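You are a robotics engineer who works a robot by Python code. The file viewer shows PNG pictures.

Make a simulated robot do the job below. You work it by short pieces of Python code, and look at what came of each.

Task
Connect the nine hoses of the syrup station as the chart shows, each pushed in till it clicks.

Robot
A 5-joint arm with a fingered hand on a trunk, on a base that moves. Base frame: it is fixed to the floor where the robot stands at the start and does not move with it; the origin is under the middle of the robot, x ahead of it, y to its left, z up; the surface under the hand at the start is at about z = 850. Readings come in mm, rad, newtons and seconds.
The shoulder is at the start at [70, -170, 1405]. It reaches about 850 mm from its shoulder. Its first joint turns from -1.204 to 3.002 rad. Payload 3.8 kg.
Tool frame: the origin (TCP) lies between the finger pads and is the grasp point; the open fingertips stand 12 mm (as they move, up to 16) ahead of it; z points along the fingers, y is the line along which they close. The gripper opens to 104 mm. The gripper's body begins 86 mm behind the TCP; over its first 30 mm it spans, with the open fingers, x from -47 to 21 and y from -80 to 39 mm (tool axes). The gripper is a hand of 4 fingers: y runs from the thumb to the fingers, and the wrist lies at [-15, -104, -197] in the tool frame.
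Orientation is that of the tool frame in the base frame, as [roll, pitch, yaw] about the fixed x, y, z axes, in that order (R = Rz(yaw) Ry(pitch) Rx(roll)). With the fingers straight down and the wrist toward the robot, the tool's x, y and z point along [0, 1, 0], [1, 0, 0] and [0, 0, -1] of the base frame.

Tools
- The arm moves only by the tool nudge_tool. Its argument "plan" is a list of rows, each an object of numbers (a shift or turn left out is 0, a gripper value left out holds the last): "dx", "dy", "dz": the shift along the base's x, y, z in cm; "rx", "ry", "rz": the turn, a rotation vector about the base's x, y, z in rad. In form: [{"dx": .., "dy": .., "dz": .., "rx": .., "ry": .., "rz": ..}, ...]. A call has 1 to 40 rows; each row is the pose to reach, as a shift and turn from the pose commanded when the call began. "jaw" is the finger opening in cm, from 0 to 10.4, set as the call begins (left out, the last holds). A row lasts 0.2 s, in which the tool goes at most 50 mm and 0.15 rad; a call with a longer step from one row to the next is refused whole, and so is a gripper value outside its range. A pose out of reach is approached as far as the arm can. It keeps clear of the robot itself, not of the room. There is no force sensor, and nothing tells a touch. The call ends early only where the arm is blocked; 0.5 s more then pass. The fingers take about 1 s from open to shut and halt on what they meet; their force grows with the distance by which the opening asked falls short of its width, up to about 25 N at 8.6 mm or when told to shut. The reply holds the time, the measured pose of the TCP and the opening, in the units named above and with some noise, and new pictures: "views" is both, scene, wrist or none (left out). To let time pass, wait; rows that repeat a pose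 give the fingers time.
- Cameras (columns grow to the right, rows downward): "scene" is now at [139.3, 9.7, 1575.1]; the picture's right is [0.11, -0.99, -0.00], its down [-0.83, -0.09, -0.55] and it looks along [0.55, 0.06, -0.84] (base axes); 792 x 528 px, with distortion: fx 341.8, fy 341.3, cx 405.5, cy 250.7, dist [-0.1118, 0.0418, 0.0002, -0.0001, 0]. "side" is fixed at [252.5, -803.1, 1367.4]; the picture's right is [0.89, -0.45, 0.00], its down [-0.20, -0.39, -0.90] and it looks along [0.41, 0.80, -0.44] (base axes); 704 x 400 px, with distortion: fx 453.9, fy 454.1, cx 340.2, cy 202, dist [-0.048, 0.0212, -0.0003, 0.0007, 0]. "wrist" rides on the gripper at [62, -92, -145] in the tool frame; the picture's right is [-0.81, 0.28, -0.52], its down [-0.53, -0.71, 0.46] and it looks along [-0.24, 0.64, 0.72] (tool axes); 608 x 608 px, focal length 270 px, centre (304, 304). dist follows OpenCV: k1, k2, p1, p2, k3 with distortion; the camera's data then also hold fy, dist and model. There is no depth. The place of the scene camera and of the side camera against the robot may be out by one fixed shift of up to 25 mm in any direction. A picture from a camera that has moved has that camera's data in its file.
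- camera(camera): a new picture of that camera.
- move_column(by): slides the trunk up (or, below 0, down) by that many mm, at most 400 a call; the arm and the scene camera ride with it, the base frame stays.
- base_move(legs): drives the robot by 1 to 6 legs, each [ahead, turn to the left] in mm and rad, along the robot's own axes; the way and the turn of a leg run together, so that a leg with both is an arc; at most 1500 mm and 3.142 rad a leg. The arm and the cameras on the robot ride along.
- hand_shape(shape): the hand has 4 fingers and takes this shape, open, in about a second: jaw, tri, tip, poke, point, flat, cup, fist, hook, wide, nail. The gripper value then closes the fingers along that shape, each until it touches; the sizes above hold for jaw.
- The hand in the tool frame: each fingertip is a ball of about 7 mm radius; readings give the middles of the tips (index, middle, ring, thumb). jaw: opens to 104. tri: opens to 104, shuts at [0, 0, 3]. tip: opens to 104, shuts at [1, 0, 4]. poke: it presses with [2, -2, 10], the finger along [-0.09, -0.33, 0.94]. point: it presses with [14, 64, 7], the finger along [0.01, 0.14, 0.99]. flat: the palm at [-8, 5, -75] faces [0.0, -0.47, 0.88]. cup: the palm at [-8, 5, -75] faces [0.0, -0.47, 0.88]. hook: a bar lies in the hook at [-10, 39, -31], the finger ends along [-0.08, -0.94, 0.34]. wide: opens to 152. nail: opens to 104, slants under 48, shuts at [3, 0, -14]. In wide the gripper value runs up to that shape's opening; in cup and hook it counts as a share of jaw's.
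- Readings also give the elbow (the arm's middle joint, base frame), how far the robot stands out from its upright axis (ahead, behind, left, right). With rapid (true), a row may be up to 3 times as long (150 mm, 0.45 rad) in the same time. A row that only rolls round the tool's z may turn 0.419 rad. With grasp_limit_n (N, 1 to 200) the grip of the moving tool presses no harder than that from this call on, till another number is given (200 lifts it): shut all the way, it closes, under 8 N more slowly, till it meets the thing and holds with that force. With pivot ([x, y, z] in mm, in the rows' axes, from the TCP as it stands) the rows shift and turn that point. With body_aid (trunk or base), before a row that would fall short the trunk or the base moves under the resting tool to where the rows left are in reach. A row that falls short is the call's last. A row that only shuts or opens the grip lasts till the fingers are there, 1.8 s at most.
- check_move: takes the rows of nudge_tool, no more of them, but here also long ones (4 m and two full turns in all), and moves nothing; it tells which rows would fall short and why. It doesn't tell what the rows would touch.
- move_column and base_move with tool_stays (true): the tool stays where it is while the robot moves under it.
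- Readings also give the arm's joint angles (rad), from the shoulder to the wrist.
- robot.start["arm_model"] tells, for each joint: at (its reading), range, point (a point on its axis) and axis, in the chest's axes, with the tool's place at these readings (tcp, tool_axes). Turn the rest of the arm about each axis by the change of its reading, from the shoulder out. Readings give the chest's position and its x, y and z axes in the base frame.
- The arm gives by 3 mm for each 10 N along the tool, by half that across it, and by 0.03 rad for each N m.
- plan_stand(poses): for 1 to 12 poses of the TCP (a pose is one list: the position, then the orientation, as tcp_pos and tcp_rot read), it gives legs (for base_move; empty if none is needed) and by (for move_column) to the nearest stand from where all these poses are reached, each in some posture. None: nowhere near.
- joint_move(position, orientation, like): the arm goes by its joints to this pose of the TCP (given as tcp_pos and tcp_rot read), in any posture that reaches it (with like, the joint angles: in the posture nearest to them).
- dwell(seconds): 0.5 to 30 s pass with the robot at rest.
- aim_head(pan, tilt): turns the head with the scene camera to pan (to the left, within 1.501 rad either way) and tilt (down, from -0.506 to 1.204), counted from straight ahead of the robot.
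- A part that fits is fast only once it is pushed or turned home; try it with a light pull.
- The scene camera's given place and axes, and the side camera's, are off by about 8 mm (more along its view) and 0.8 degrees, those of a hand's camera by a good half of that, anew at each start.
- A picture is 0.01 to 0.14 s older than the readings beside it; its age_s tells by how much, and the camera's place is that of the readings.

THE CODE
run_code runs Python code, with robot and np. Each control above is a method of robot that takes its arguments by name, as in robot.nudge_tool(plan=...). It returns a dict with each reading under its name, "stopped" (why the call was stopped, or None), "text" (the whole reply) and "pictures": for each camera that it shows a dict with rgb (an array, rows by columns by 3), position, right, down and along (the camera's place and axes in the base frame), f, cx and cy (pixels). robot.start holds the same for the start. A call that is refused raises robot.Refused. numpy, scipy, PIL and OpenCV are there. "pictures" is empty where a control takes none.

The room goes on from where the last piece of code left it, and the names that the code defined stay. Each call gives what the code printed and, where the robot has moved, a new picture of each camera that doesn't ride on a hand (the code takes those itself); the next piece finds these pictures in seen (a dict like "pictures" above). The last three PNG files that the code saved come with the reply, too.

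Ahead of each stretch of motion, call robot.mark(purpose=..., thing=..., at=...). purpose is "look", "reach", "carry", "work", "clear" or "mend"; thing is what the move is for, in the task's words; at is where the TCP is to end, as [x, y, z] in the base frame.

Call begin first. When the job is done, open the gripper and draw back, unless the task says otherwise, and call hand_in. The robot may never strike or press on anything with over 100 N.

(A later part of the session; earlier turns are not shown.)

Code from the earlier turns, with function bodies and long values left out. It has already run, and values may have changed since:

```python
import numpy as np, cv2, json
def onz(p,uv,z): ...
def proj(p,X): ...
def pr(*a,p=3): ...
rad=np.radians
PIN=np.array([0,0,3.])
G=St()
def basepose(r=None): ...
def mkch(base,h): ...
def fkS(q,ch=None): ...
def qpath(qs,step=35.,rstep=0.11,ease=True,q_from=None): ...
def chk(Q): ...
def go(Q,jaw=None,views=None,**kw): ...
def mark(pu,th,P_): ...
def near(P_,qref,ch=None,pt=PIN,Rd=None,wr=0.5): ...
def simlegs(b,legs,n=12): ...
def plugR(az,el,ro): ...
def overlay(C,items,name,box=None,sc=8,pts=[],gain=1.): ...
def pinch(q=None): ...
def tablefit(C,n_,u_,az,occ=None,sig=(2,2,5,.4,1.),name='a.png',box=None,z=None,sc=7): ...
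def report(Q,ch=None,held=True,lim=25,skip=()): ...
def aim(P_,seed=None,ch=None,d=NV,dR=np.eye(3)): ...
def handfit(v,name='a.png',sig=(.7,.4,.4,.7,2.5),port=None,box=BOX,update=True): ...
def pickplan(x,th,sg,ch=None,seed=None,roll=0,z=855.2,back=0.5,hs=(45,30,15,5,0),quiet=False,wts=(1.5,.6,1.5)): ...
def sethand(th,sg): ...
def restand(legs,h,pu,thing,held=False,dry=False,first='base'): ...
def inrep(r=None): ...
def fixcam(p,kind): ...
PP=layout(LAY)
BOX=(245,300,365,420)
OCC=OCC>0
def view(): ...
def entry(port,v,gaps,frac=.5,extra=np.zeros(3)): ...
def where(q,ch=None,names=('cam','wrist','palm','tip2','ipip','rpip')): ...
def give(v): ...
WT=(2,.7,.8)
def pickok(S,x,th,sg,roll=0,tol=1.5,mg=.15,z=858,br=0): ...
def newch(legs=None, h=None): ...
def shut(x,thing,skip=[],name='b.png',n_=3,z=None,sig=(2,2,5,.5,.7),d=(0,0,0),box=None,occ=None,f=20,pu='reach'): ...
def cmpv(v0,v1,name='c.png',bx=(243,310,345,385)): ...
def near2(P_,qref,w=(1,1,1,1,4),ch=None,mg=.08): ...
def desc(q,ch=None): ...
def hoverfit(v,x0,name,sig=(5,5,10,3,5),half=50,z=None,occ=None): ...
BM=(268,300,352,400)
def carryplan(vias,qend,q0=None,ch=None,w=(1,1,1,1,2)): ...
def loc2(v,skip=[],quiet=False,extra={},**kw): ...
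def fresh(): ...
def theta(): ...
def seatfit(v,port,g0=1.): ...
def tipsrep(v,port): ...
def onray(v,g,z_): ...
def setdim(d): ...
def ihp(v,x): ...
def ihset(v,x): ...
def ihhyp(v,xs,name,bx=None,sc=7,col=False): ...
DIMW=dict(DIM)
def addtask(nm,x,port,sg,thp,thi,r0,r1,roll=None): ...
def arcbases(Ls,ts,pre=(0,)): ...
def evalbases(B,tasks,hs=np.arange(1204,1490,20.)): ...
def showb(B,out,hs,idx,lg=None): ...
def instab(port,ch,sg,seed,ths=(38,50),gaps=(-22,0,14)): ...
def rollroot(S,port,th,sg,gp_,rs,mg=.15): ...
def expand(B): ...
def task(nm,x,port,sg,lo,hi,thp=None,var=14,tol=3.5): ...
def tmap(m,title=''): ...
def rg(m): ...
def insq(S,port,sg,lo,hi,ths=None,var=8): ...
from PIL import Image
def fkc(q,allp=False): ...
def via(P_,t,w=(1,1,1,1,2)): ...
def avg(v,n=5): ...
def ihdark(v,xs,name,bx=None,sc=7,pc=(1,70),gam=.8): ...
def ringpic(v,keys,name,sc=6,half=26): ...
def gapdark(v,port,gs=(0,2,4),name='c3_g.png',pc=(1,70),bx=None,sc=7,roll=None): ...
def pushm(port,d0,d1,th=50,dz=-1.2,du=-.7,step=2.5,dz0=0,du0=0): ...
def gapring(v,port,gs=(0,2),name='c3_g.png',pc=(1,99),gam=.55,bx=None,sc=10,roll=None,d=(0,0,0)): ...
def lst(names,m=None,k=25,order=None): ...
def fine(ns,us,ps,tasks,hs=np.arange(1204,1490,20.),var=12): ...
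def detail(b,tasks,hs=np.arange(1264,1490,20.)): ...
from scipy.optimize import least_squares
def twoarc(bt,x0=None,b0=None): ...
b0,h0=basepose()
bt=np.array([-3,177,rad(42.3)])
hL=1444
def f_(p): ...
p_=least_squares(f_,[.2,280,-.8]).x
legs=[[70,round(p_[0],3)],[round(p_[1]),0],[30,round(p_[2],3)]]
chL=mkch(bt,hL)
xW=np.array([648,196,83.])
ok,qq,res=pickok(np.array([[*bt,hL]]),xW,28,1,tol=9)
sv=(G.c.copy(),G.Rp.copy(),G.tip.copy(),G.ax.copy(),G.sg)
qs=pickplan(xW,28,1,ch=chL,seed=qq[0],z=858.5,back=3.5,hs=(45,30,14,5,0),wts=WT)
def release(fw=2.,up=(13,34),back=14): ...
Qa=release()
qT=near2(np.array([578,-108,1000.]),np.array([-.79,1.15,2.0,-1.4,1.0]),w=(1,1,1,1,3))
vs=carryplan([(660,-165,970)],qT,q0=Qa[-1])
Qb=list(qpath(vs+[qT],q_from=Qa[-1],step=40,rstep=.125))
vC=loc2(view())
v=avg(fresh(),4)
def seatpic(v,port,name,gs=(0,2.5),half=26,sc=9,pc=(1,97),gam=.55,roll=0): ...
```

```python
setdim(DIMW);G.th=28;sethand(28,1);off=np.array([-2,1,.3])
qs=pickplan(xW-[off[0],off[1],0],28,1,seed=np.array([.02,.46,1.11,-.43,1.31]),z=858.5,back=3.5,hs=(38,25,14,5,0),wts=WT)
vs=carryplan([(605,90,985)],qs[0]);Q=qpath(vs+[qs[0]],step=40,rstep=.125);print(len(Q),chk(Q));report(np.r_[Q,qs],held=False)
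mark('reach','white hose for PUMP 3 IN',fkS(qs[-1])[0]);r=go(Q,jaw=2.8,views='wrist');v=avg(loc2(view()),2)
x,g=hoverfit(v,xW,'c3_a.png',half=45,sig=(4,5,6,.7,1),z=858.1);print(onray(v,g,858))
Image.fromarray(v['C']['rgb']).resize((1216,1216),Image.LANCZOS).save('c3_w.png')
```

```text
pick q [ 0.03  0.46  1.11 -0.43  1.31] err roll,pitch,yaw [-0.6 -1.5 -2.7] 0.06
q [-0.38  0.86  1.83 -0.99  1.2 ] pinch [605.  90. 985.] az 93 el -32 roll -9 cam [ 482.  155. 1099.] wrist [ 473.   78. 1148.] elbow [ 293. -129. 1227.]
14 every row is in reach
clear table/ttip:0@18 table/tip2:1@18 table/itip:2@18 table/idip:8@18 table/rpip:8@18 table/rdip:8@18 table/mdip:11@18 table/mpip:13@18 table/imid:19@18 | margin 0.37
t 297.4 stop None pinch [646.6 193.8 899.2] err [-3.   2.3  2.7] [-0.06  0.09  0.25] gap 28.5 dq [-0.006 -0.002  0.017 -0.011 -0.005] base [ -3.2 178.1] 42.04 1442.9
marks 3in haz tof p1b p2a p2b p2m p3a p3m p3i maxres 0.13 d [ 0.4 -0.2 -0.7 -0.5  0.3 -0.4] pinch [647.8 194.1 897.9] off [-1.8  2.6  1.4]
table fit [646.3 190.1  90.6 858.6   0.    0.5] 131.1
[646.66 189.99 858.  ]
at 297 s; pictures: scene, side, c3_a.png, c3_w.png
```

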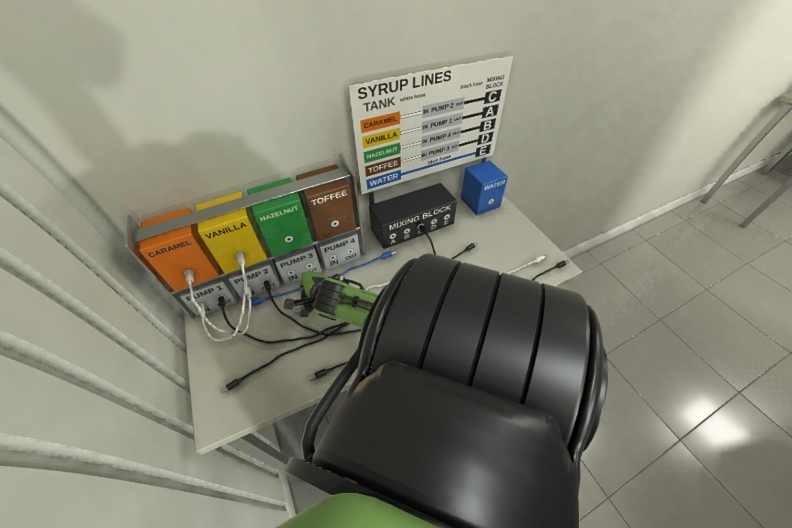

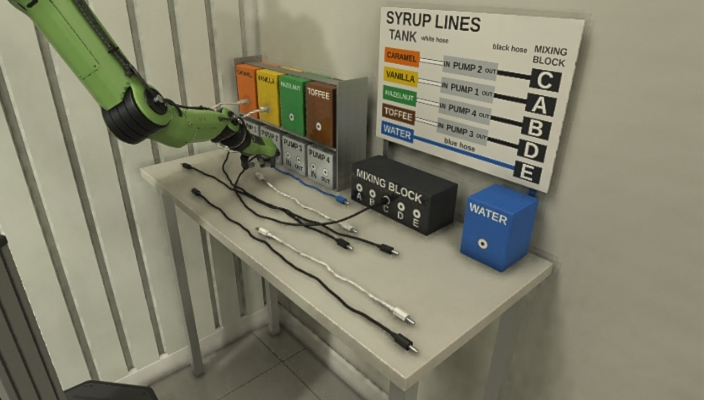

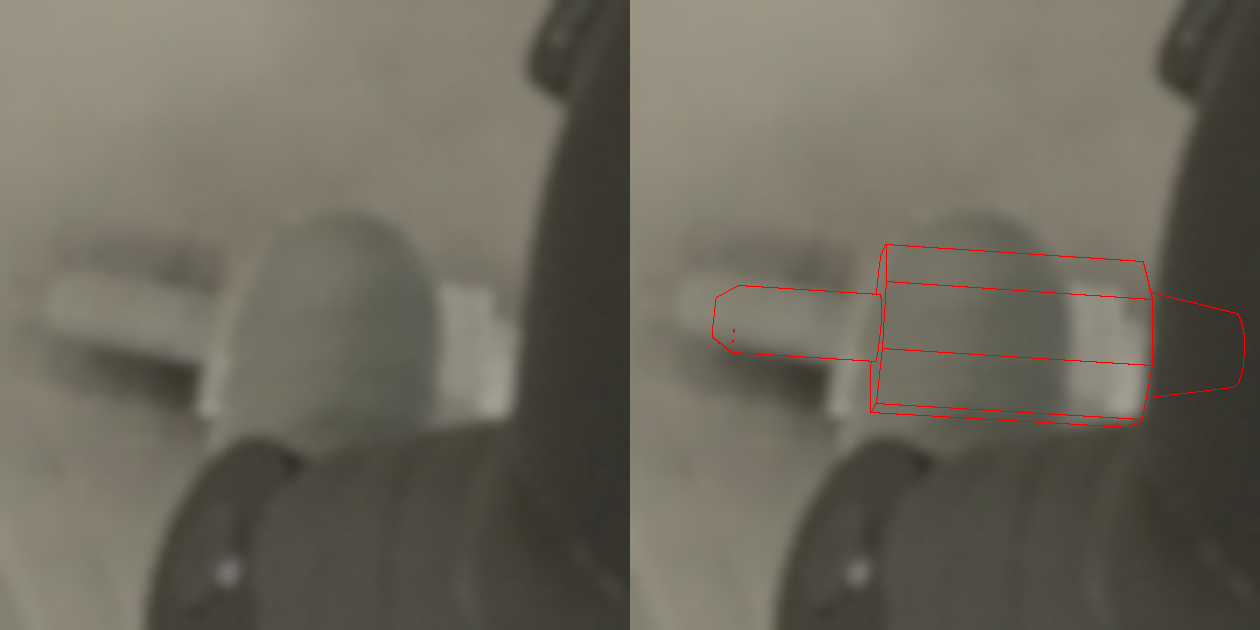

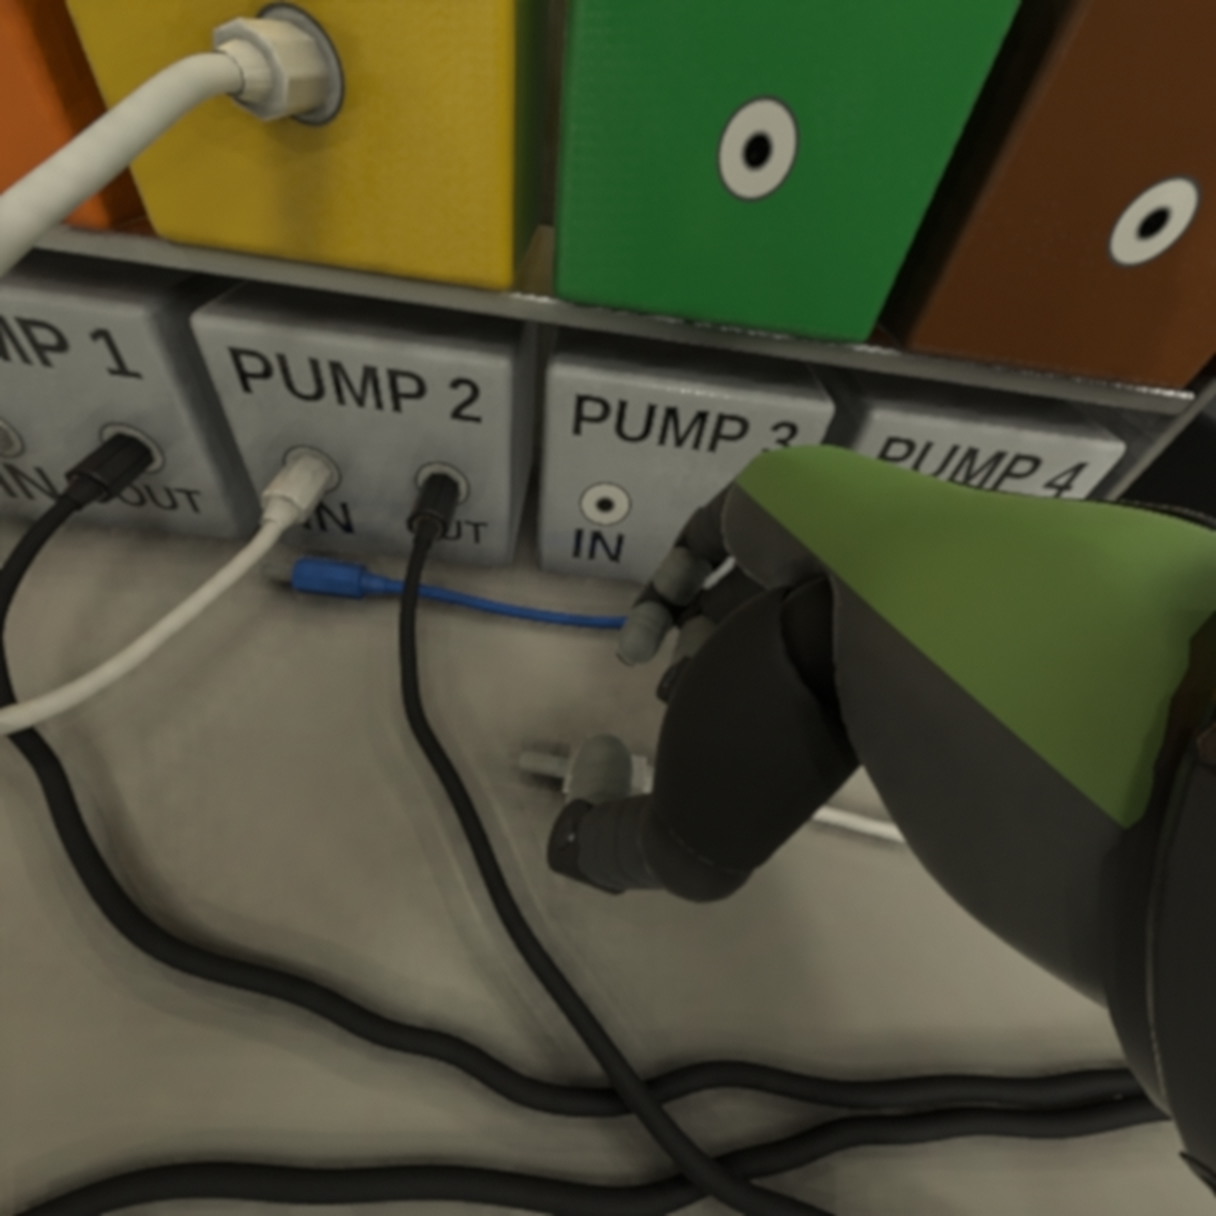

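```python
x,g=hoverfit(v,[645.5,194.3,84],'c3_a.png',half=45,sig=(1.5,1,3,.4,.7),z=858.,occ=OCC)
```

```text
table fit [644.4 193.6  83.9 858.2   0.2   0.5] 73.0
at 297 s; pictures: c3_a.png
```

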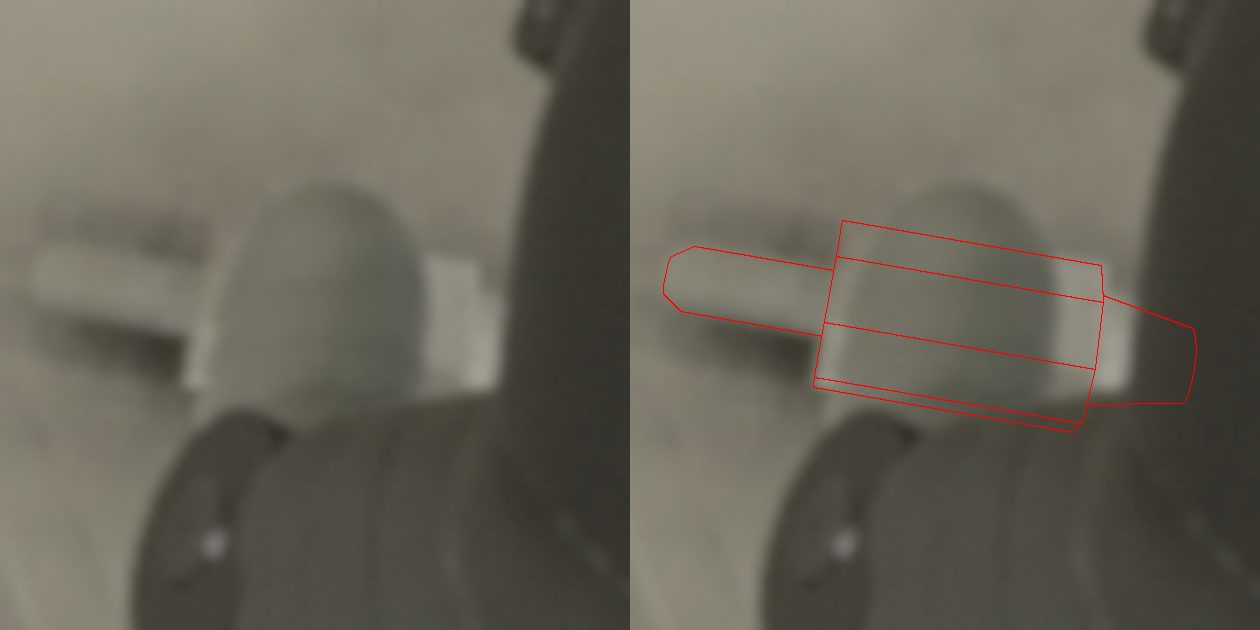

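```python
for uv in [(412,715),(455,790),(490,880),(540,970),(620,1080)]: print([onz(v['C'],np.array(uv)/2-.25,z_).round()[:2] for z_ in (853.3,865)])
xW=x[:3].copy();off=v['off'].copy()
qs=pickplan(xW-[off[0],off[1],0],28,1,z=858.4-off[2],back=3.5,hs=(14,5,0),wts=WT);where(qs[-1],names=('ttip','tip2','tmid','itip','idip','rpip','rdip','mdip'))
```

```text
[array([665., 263.]), array([657., 260.])]
[array([638., 242.]), array([632., 240.])]
[array([611., 226.]), array([607., 226.])]
[array([589., 209.]), array([587., 210.])]
[array([567., 188.]), array([566., 189.])]
pick q [ 0.01  0.46  1.12 -0.43  1.3 ] err roll,pitch,yaw [-0.7 -1.9 -3.3] 0.07
{'ttip': [633.0, 190.0, 856.0], 'tip2': [612.0, 194.0, 858.0], 'tmid': [597.0, 179.0, 890.0], 'itip': [659.0, 185.0, 858.0], 'idip': [672.0, 178.0, 864.0], 'rpip': [667.0, 141.0, 864.0], 'rdip': [645.0, 148.0, 865.0], 'mdip': [651.0, 166.0, 868.0]}
at 297 s; pictures: none, as the robot has not moved
```

```python
def down(x,thing,off,th,sg,roll=0,back=3.5,z=858.4,zp=858.,occ=None,sig=(1.5,1.5,3,.4,.7),hs=(14,5,0),jaw=None):
    qs=pickplan(np.array(x[:3])-[off[0],off[1],0],th,sg,z=z-off[2],back=back,hs=hs,wts=WT,roll=roll)
    Q=qpath(qs,step=13);mark('reach',thing,fkS(Q[-1])[0]);r=go(Q,jaw=jaw,views='wrist');v=avg(loc2(view()),2);Tp,TR=v['T']
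    x,g=tablefit(v['C'],*x[:3],occ,box=BM if sg<0 else BOX,name='c3_a.png',z=zp,sig=sig,sc=7)
    ft=np.array(r['fingertips']);tp=[Tp+TR@ft[i] for i in(0,3)];A=plugR(rad(x[2]),0,0);d=A.T@((tp[0]+tp[1])/2-g[0]);pr('tips z',[round(float(t_[2]),1) for t_ in tp],'tips-plug (fwd,left,up)',d,'PIN-plug',A.T@(Tp+TR@PIN-g[0]),p=1)
    return x,g,v
x,g,v=down(xW,'white hose for PUMP 3 IN',off,28,1,roll=-2,z=858.6)
```

```text
pick q [ 0.    0.46  1.11 -0.36  1.29] err roll,pitch,yaw [-0.3 -0.8 -1.6] 0.03
t 299.1 stop None pinch [642.6 189.4 858.6] err [-3.1  1.9  1.5] [-0.08 -0.19  0.64] gap 28.6 dq [-0.01  -0.001  0.02  -0.008 -0.007] base [ -3.2 178.1] 42.04 1442.9
marks 3in p2a p2b p2m p3a p3b p3m p3i p4a p4b p4m maxres 0.12 d [ 0.3 -0.2 -0.  -1.3 -0.2 -0.4] pinch [643.4 189.5 859.3] off [-2.4  2.   2.1]
table fit [643.8 193.2  82.7 858.7   0.1   0.3] 275.5
tips z [860.3, 858.5] tips-plug (fwd,left,up) [-5.1 -1.9  0.7] PIN-plug [-3.7 -0.1  0.6]
at 299 s; pictures: scene, side, c3_a.png
```

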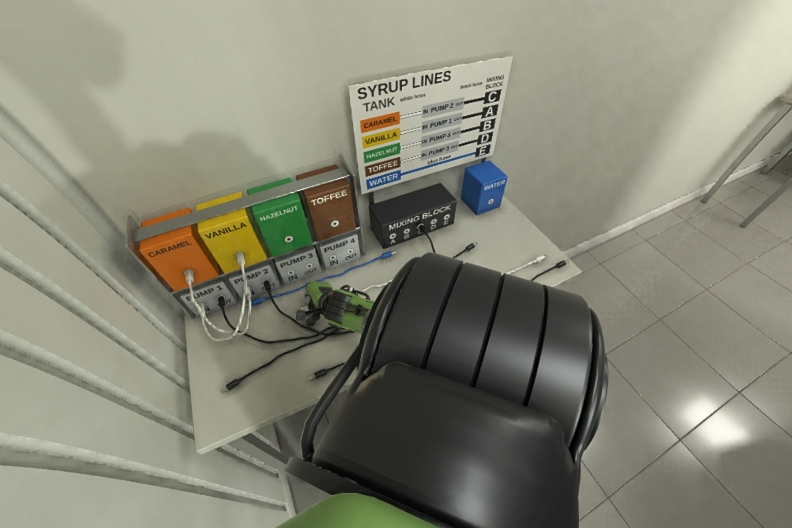

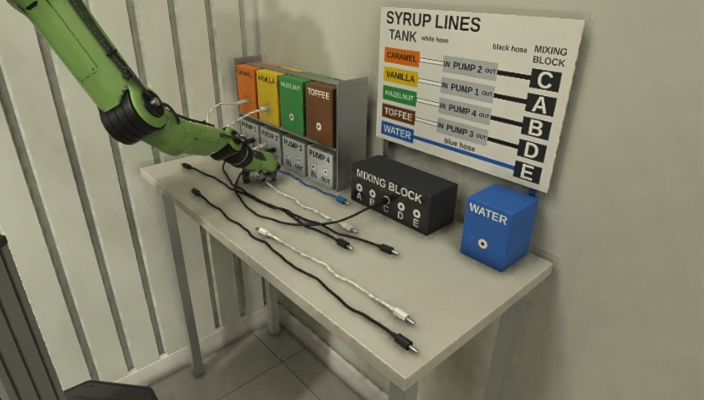

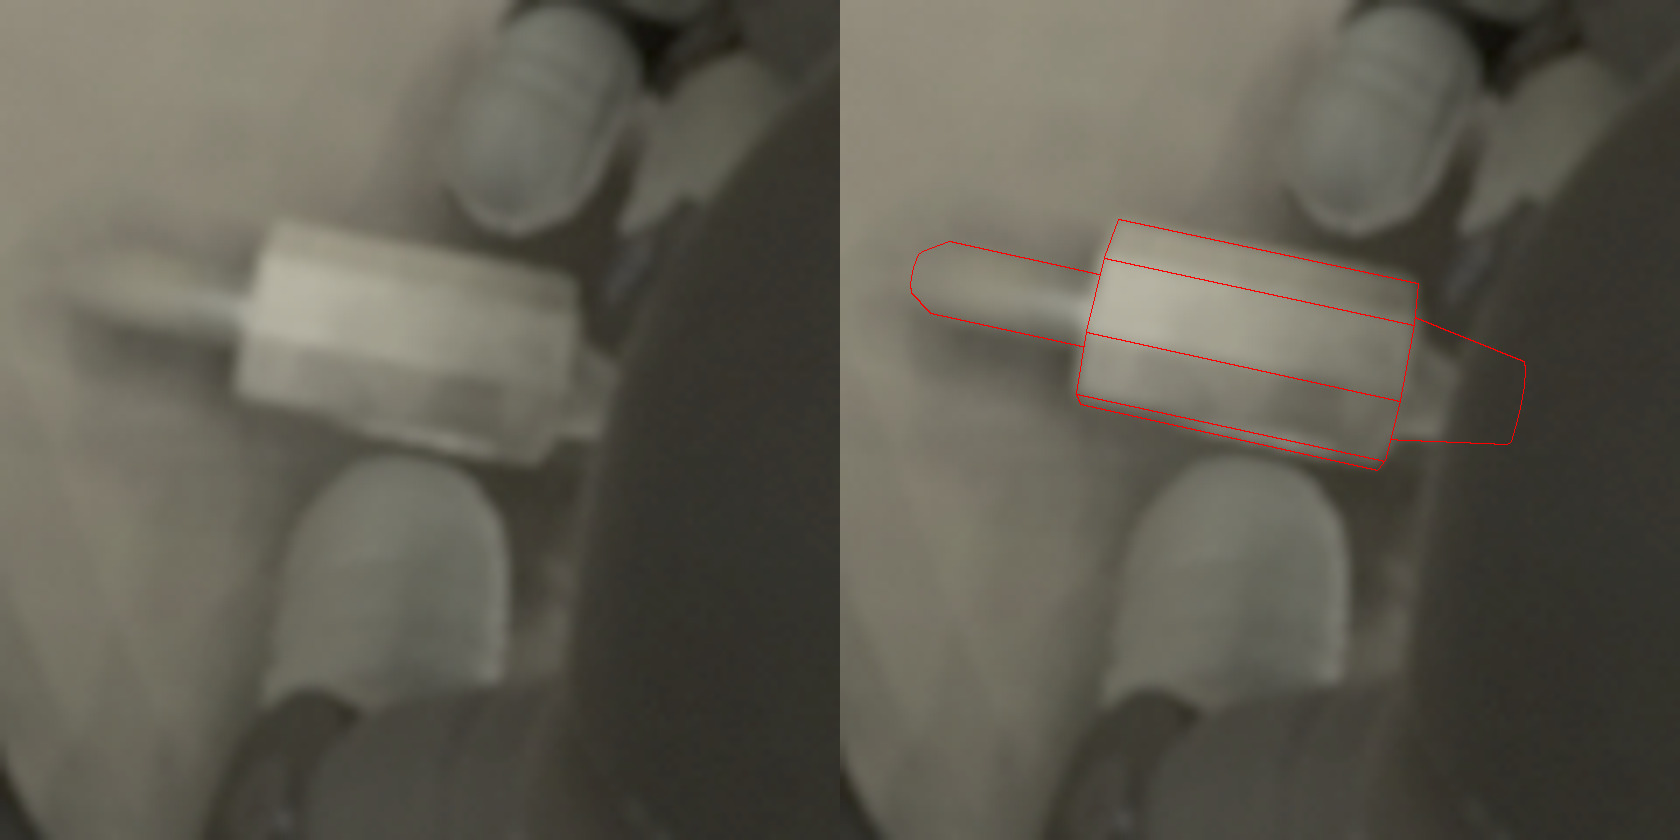

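```python
x,g,v=shut(x,'white hose for PUMP 3 IN',name='c3_a.png',z=858.4,d=(0,0.3,-.8),f=6,sig=(1.5,1.5,4,.5,.7))
```

```text
t 300.9 stop None pinch [641.7 189.6 859. ] err [-4.1  1.7  2.7] [-0.11 -0.05  0.31] gap 10.3 dq [-0.009 -0.001  0.021 -0.012 -0.003] base [ -3.2 178.1] 42.04 1442.9
rings ['3in'] maxres 0.01 d [ 0.   0.5  0.  -0.1 -0.   0.2] pinch [642.  189.9 859. ] off [-3.8  2.1  2.6]
tips [array([654.7, 187.8, 859.3]), array([630.3, 193.6, 859.4])] [[3.3, 11.5, -13.3], [-8.1, -3.6, -55.6], [-25.3, -5.2, -62.8], [4.5, -13.4, -15.1]]
table fit [643.6 194.1  84.2 858.1   0.4   0.1] 216.5
plug centre vs tips (fwd,left,up) [ 3.6 -0.3 -1.3] yaw 7.6 theta 26.3 tip dist 25.0
at 301 s; pictures: scene, side, c3_a.png
```

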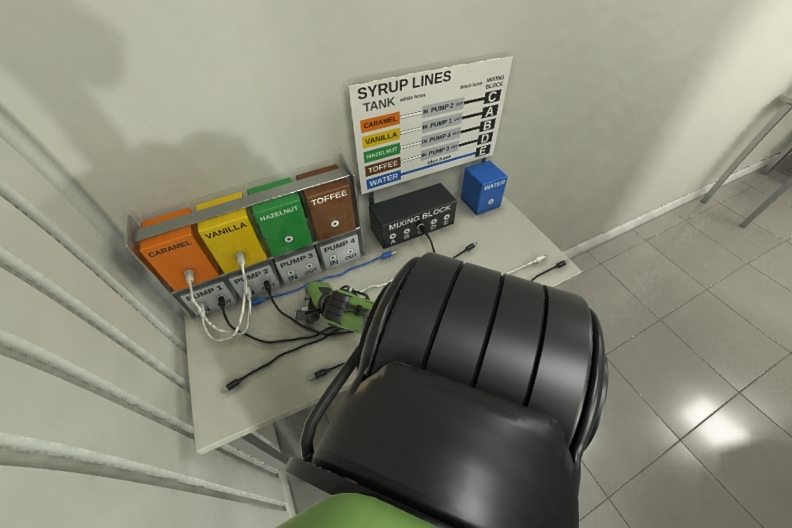

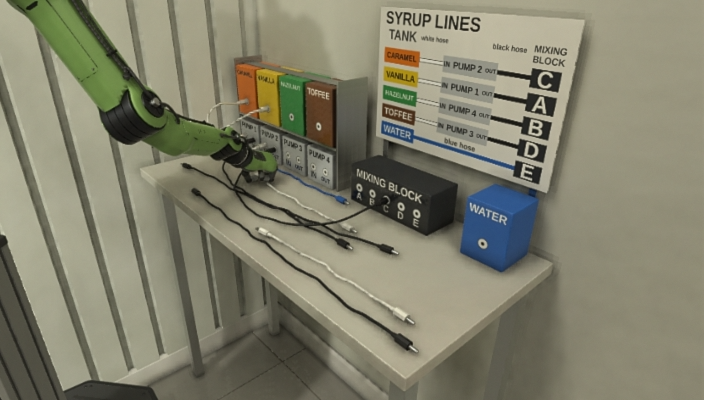

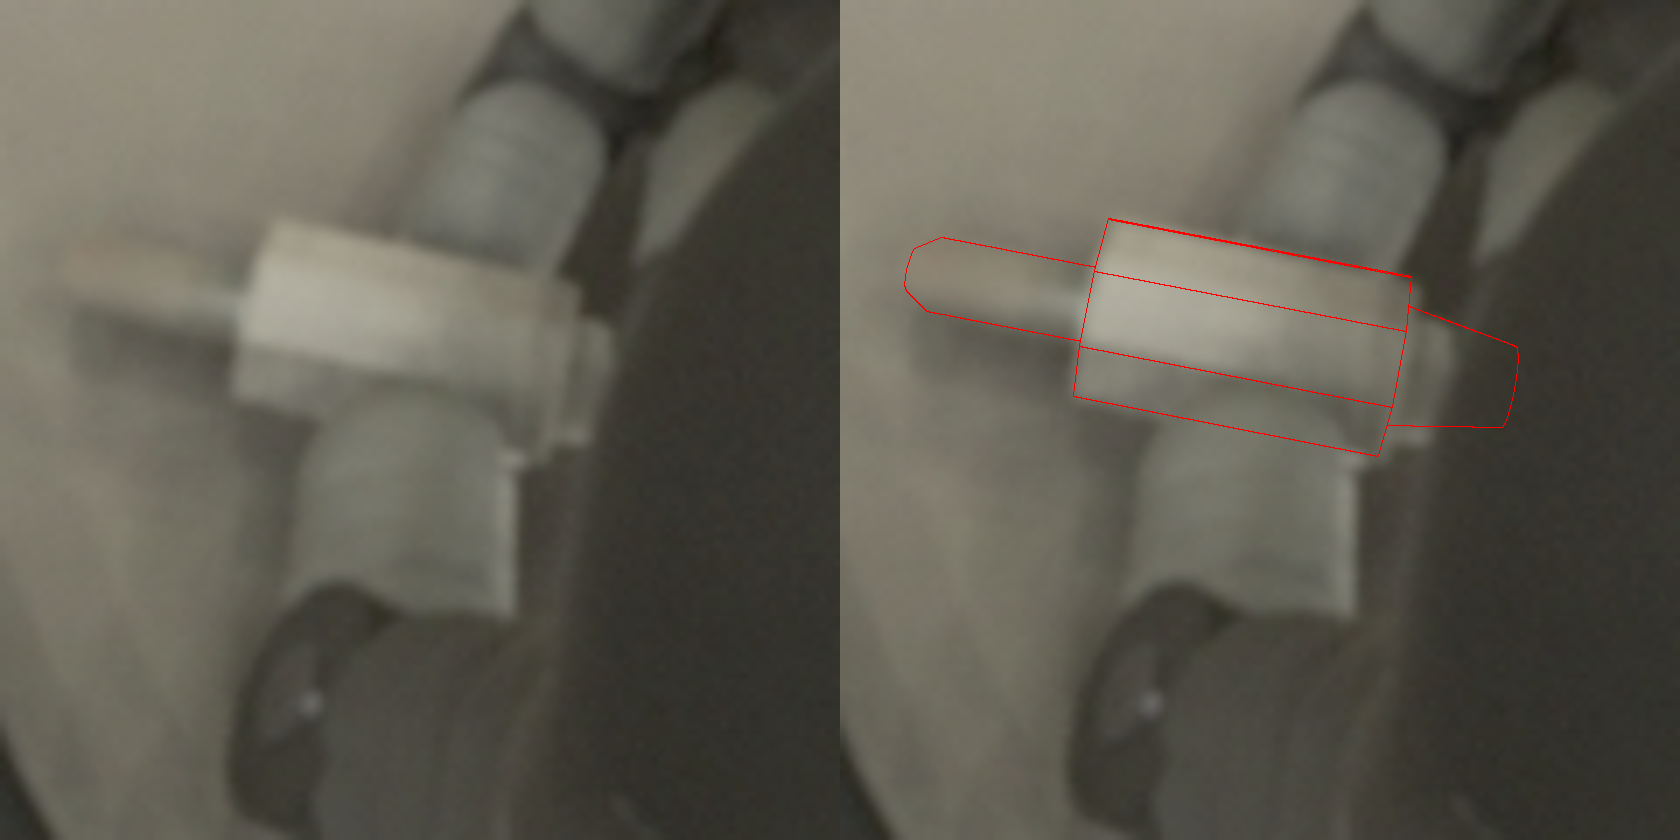

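```python
b_,h_=basepose();ok,R_,qa=insq(np.array([[*b_,h_]]),'3in',1,20,60,var=99);print(R_,qa);OFFp=np.array([-2.4,2,1.4])
sd=qa[0]
for gp in (45,25,12,0,-15):
    q,ro,e=aim(PP['3in']-[gp,0,0]-OFFp,sd);print(gp,desc(q),round(e,2));report([q])
```

```text
[[36.94 36.65 31.14 30.51]] [[ 0.48  0.42  0.74 -0.95  2.63]]
45 q [ 0.35  0.39  1.04 -1.31  2.54] pinch [674. 198. 895.] az 0 el 0 roll 27 cam [ 680.  215. 1075.] wrist [ 590.  226. 1086.] elbow [ 347.   94. 1157.] 0.0
clear  | margin 0.47
25 q [ 0.42  0.39  0.91 -1.25  2.51] pinch [694. 198. 895.] az 0 el 0 roll 27 cam [ 700.  215. 1075.] wrist [ 610.  226. 1086.] elbow [ 364.  107. 1169.] 0.0
clear rack/ntip:22@0 | margin 0.49
12 q [ 0.48  0.4   0.81 -1.21  2.49] pinch [707. 198. 895.] az 0 el 0 roll 27 cam [ 713.  214. 1075.] wrist [ 623.  225. 1086.] elbow [ 376.  116. 1178.] 0.0
clear rack/ntip:9@0 rack/cam:19@0 | margin 0.51
0 q [ 0.54  0.4   0.71 -1.15  2.47] pinch [719. 198. 895.] az 0 el 0 roll 28 cam [ 725.  213. 1075.] wrist [ 635.  224. 1086.] elbow [ 388.  125. 1189.] 0.0
clear rack/ntip:-3@0 rack/cam:7@0 rack/plug:18@0 rack/tip2:19@0 rack/ttip:22@0 rack/itip:24@0 | margin 0.53
-15 q [ 0.62  0.41  0.55 -1.07  2.44] pinch [734. 198. 895.] az 0 el 0 roll 28 cam [ 740.  210. 1075.] wrist [ 650.  221. 1087.] elbow [ 405.  138. 1207.] 0.0
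clear rack/ntip:-18@0 rack/cam:-8@0 rack/plug:3@0 rack/tip2:4@0 rack/ttip:7@0 rack/itip:9@0 rack/idip:13@0 rack/tmid:17@0 rack/imid:18@0 rack/ipip:22@0 | margin 0.51
at 301 s; pictures: none, as the robot has not moved
```

```python
qS=G.q.copy();qe,ro,e=aim(PP['3in']-[13,0,0]-OFFp,sd);qp,_,_=aim(PP['3in']-[34,0,-2]-OFFp,sd)
ql=near(pinch(qS)+[0,1,13],qS,wr=1);qm=near2(np.array([655,198,895.]),qS*.5+qp*.5);print(desc(qm))
Q=qpath([ql,qm,qp,qe],step=22,rstep=.11);print(len(Q),chk(Q));report(Q)
mark('carry','white hose to PUMP 3 IN',fkS(qe)[0]);r=go([qS,qS]+list(Q),grasp_limit_n=13,views='wrist');v=avg(loc2(view()),2)
handfit(v,'c3_a.png',sig=(.8,.5,.5,1.5,3),port='3in');inrep();print(r['fingertips'])
```

```text
q [ 0.06  0.45  1.29 -0.89  1.91] pinch [656. 198. 894.] az 47 el 8 roll 15 cam [ 600.  224. 1064.] wrist [ 529.  166. 1059.] elbow [ 297.   21. 1140.]
18 every row is in reach
clear table/ttip:5@0 table/tip2:5@0 table/plug:6@0 table/itip:8@0 rack/ntip:10@17 table/ntip:12@0 table/rdip:13@0 table/idip:14@0 table/rpip:14@0 table/mdip:17@0 table/mpip:19@0 rack/cam:20@17 | margin 0.48
t 305.4 stop None pinch [704.4 199.8 895.5] err [-1.3  2.3  0.3] [-0.01  0.01  0.59] gap 9.6 dq [-0.009 -0.002  0.018 -0.006 -0.005] base [ -3.2 178.1] 42.04 1442.9
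marks 3in 3out p2b p3a p3b p3m p4a maxres 0.37 d [ 0.6  0.8 -0.3  0.9 -1.  -2.9] pinch [704.  199.9 895.2] off [-1.7  2.3  0. ]
in hand change [ 0.1  0.4 -0.2  1.   1.1  0.8] 231 tip moved [0.1 1.  0.4]
tip-port [-12.2   1.1  -0.5] axis deg [0.7 1.4]
plug centre vs tips (fwd,left,up) [ 4.3 -0.5 -1.1] yaw 5.4 theta 25.2 tip dist 26.1
[[3.3, 11.5, -13.3], [-7.5, -2.5, -57.9], [-25.5, -4.9, -66.4], [2.9, -14.5, -15.1]]
at 305 s; pictures: scene, side, c3_a.png
```

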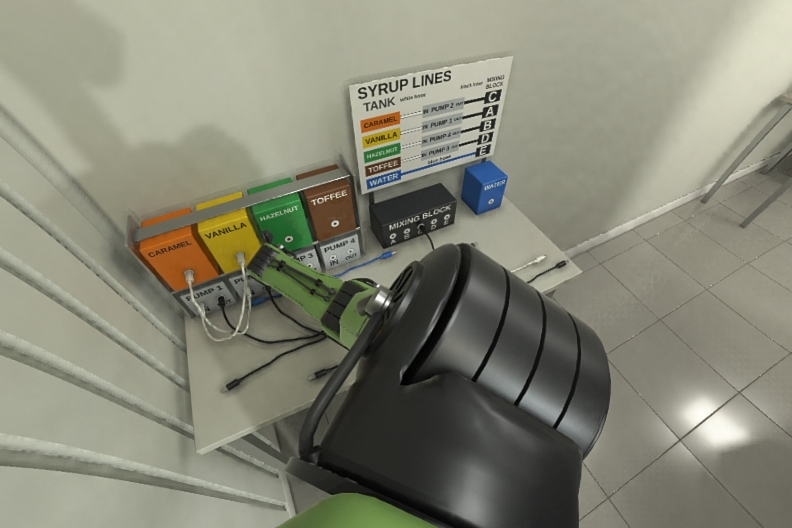

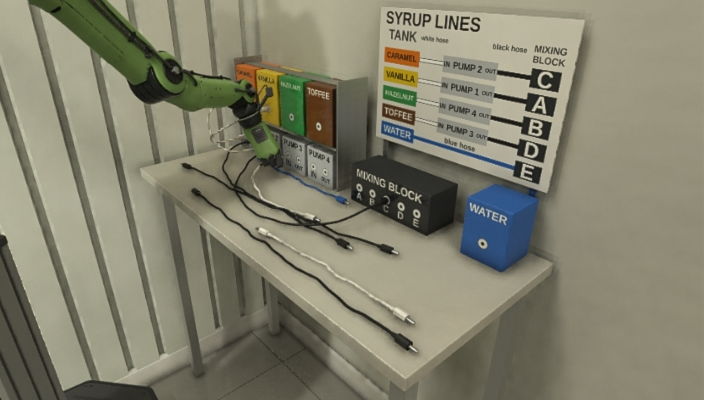

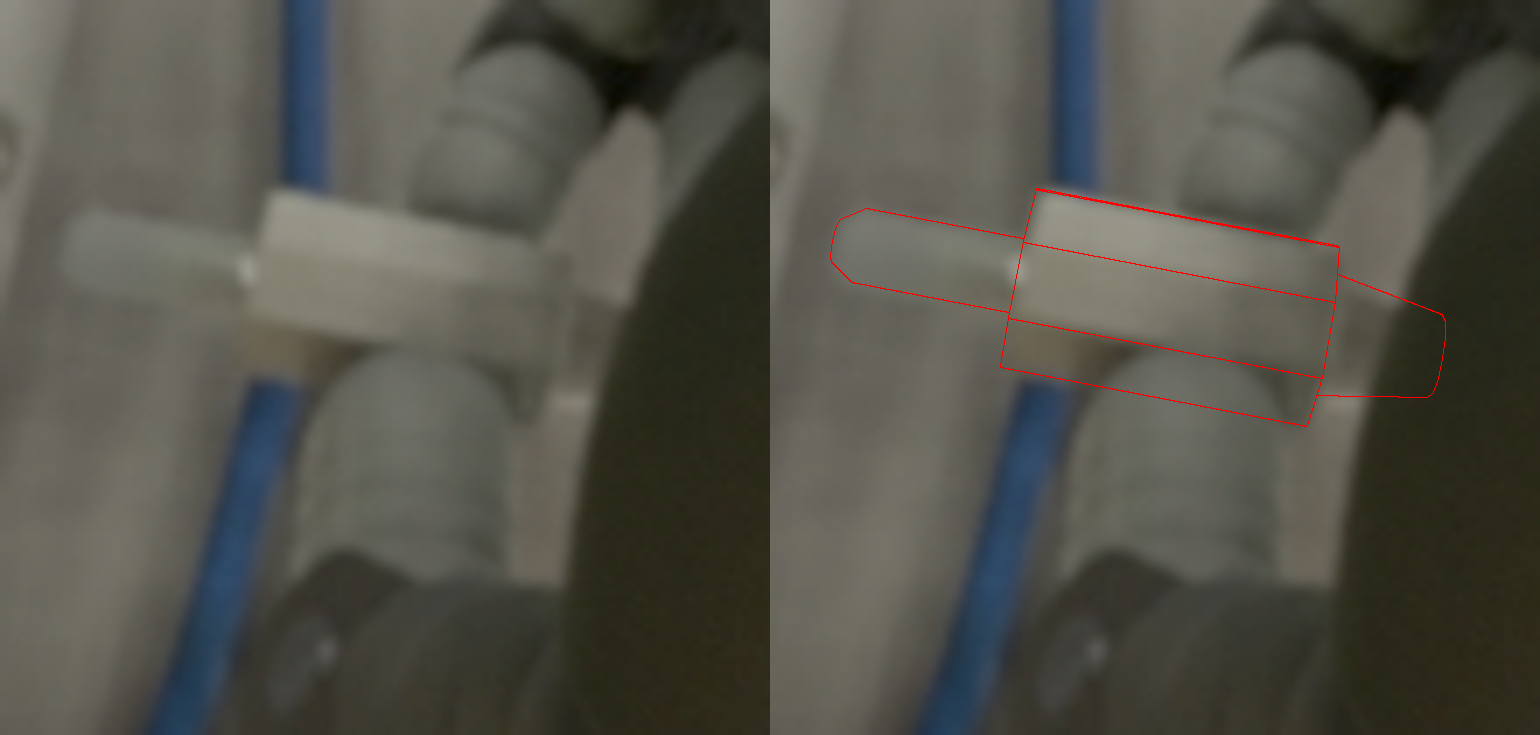

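```python
def sideavg(n=8,cam='side'):
    ps=[robot.camera(camera=cam)['pictures'][cam] for i in range(n)];p=dict(ps[0]);I=np.mean([q_['rgb'].astype(float) for q_ in ps],0);p['rgb']=I.round().astype(np.uint8);C=fixcam(p,'D' if cam=='side' else 'S');C['avg']=I;return C
Cs_=sideavg();Tp,TR=v['T'];uv=proj(Cs_,[PP['3in']])[0].round().astype(int);print(uv)
overlay(Cs_,[(Tp+TR@G.c,TR@G.Rp)],'c3_a.png',box=(uv[0]-28,uv[1]-18,uv[0]+22,uv[1]+24),sc=16,pts=[PP['3in'],PP['3out'],PP['4in']],gain=1.4)
Image.fromarray(v['C']['rgb']).resize((1216,1216),Image.LANCZOS).save('c3_w.png')
```

```text
[288 155]
at 305 s; pictures: c3_a.png, c3_w.png
```

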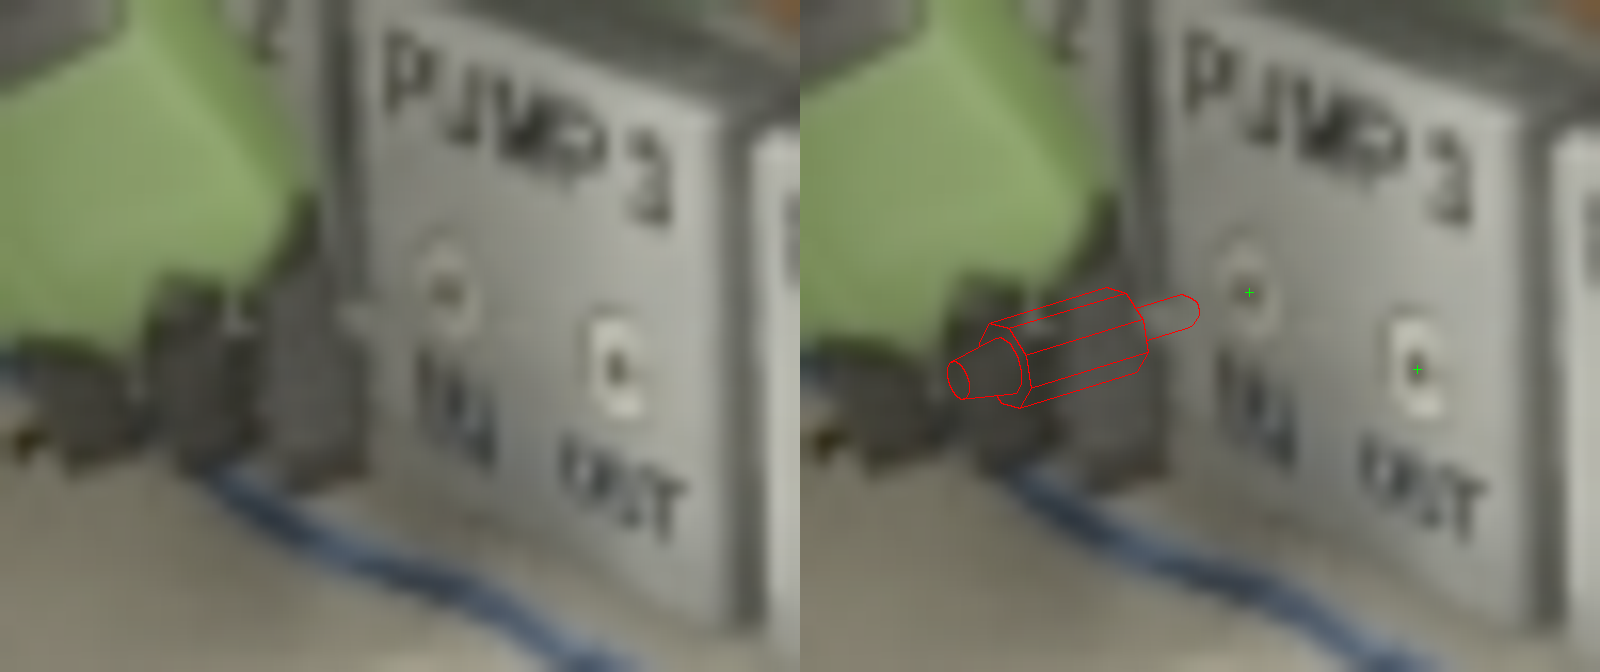

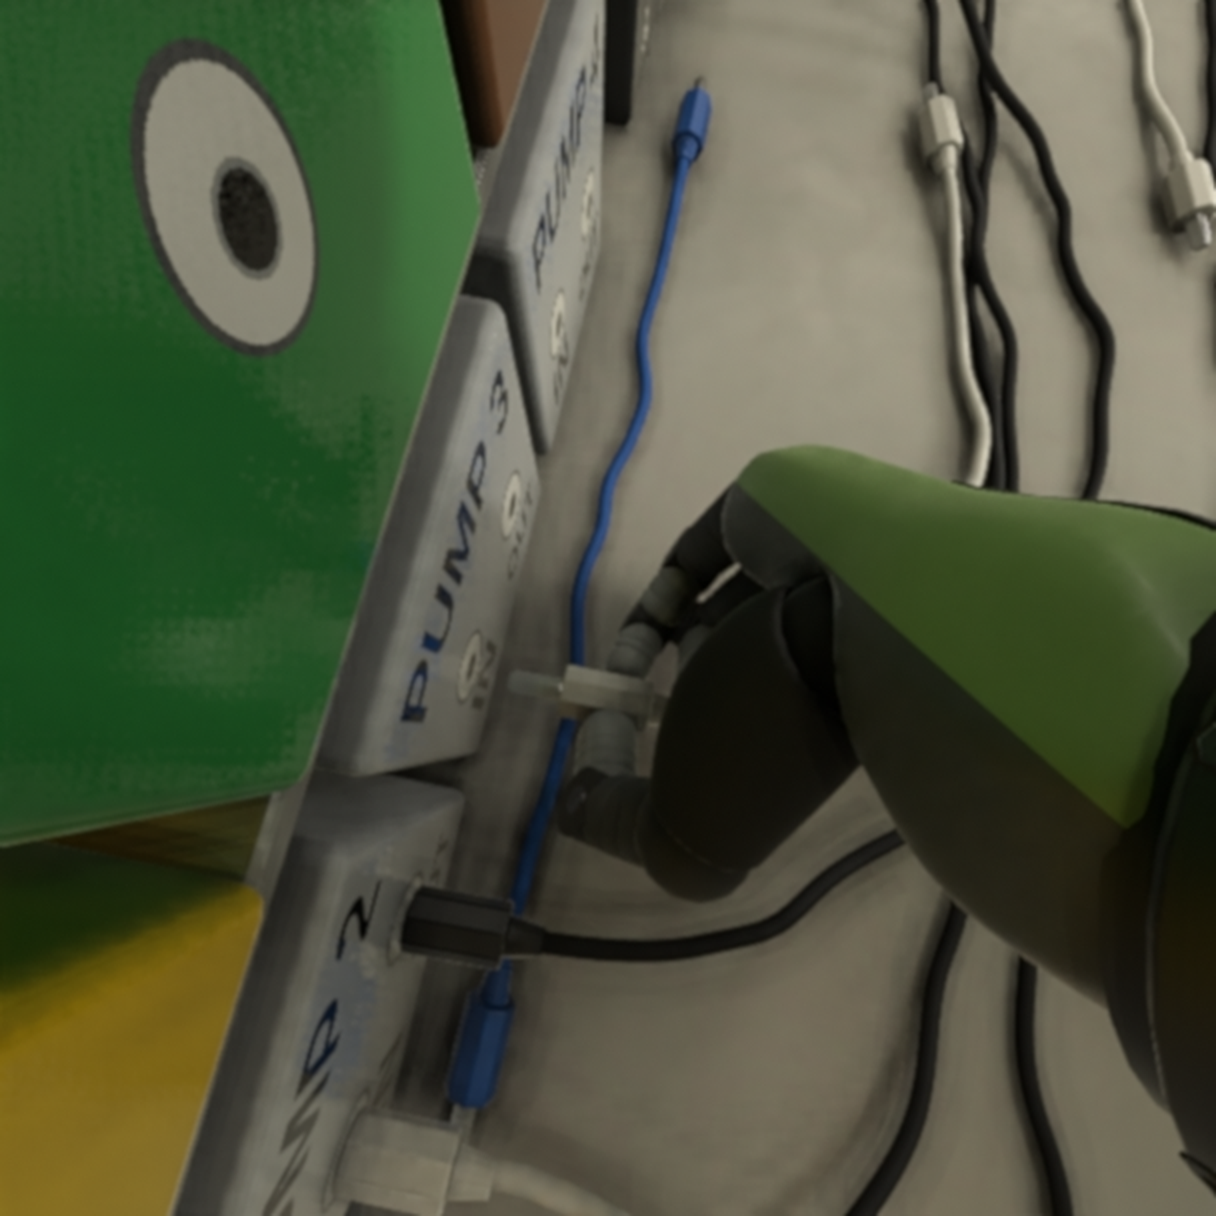

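```python
Q=entry('3in',v,[8,5,2.5,.5,-1.2,-3],frac=.5,extra=np.array([0,-.3,0]));report(Q)
v0=v;mark('work','white hose into PUMP 3 IN',fkS(Q[-1])[0]);r=go(Q,views='wrist');v=avg(loc2(view(),skip=['3in']),2)
handfit(v,'c3_a.png',sig=(.8,.5,.5,1.5,3),port='3in',update=False);cmpv(v0,v,'c3_b.png');print(give(v)[0])
```

```text
clear rack/ntip:-6@5 rack/cam:3@5 rack/tip2:16@5 rack/plug:16@5 rack/ttip:20@5 rack/itip:22@5 | margin 0.52
t 307.0 stop None pinch [717.6 198.2 896.1] err [-3.4  1.9 -0.1] [-0.15  0.2   0.44] gap 9.7 dq [-0.015 -0.002  0.029 -0.016 -0.003] base [ -3.2 178.1] 42.04 1442.9
marks  maxres 0.0 d [0. 0. 0. 0. 0. 0.] pinch [716.7 197.8 896.2] off [-4.2  1.5  0.1]
in hand change [-0.8 -0.4  0.2 -0.   5.5  0.8] 206 tip moved [-0.8 -0.4  3.3]
tip-port [-0.4 -3.2  2.5] axis deg [-2.6  5.1]
[[-3.3   1.89 -0.04]
 [-3.16  1.54  0.25]
 [-5.16  1.05  0.2 ]]
at 307 s; pictures: scene, side, c3_a.png, c3_b.png
```

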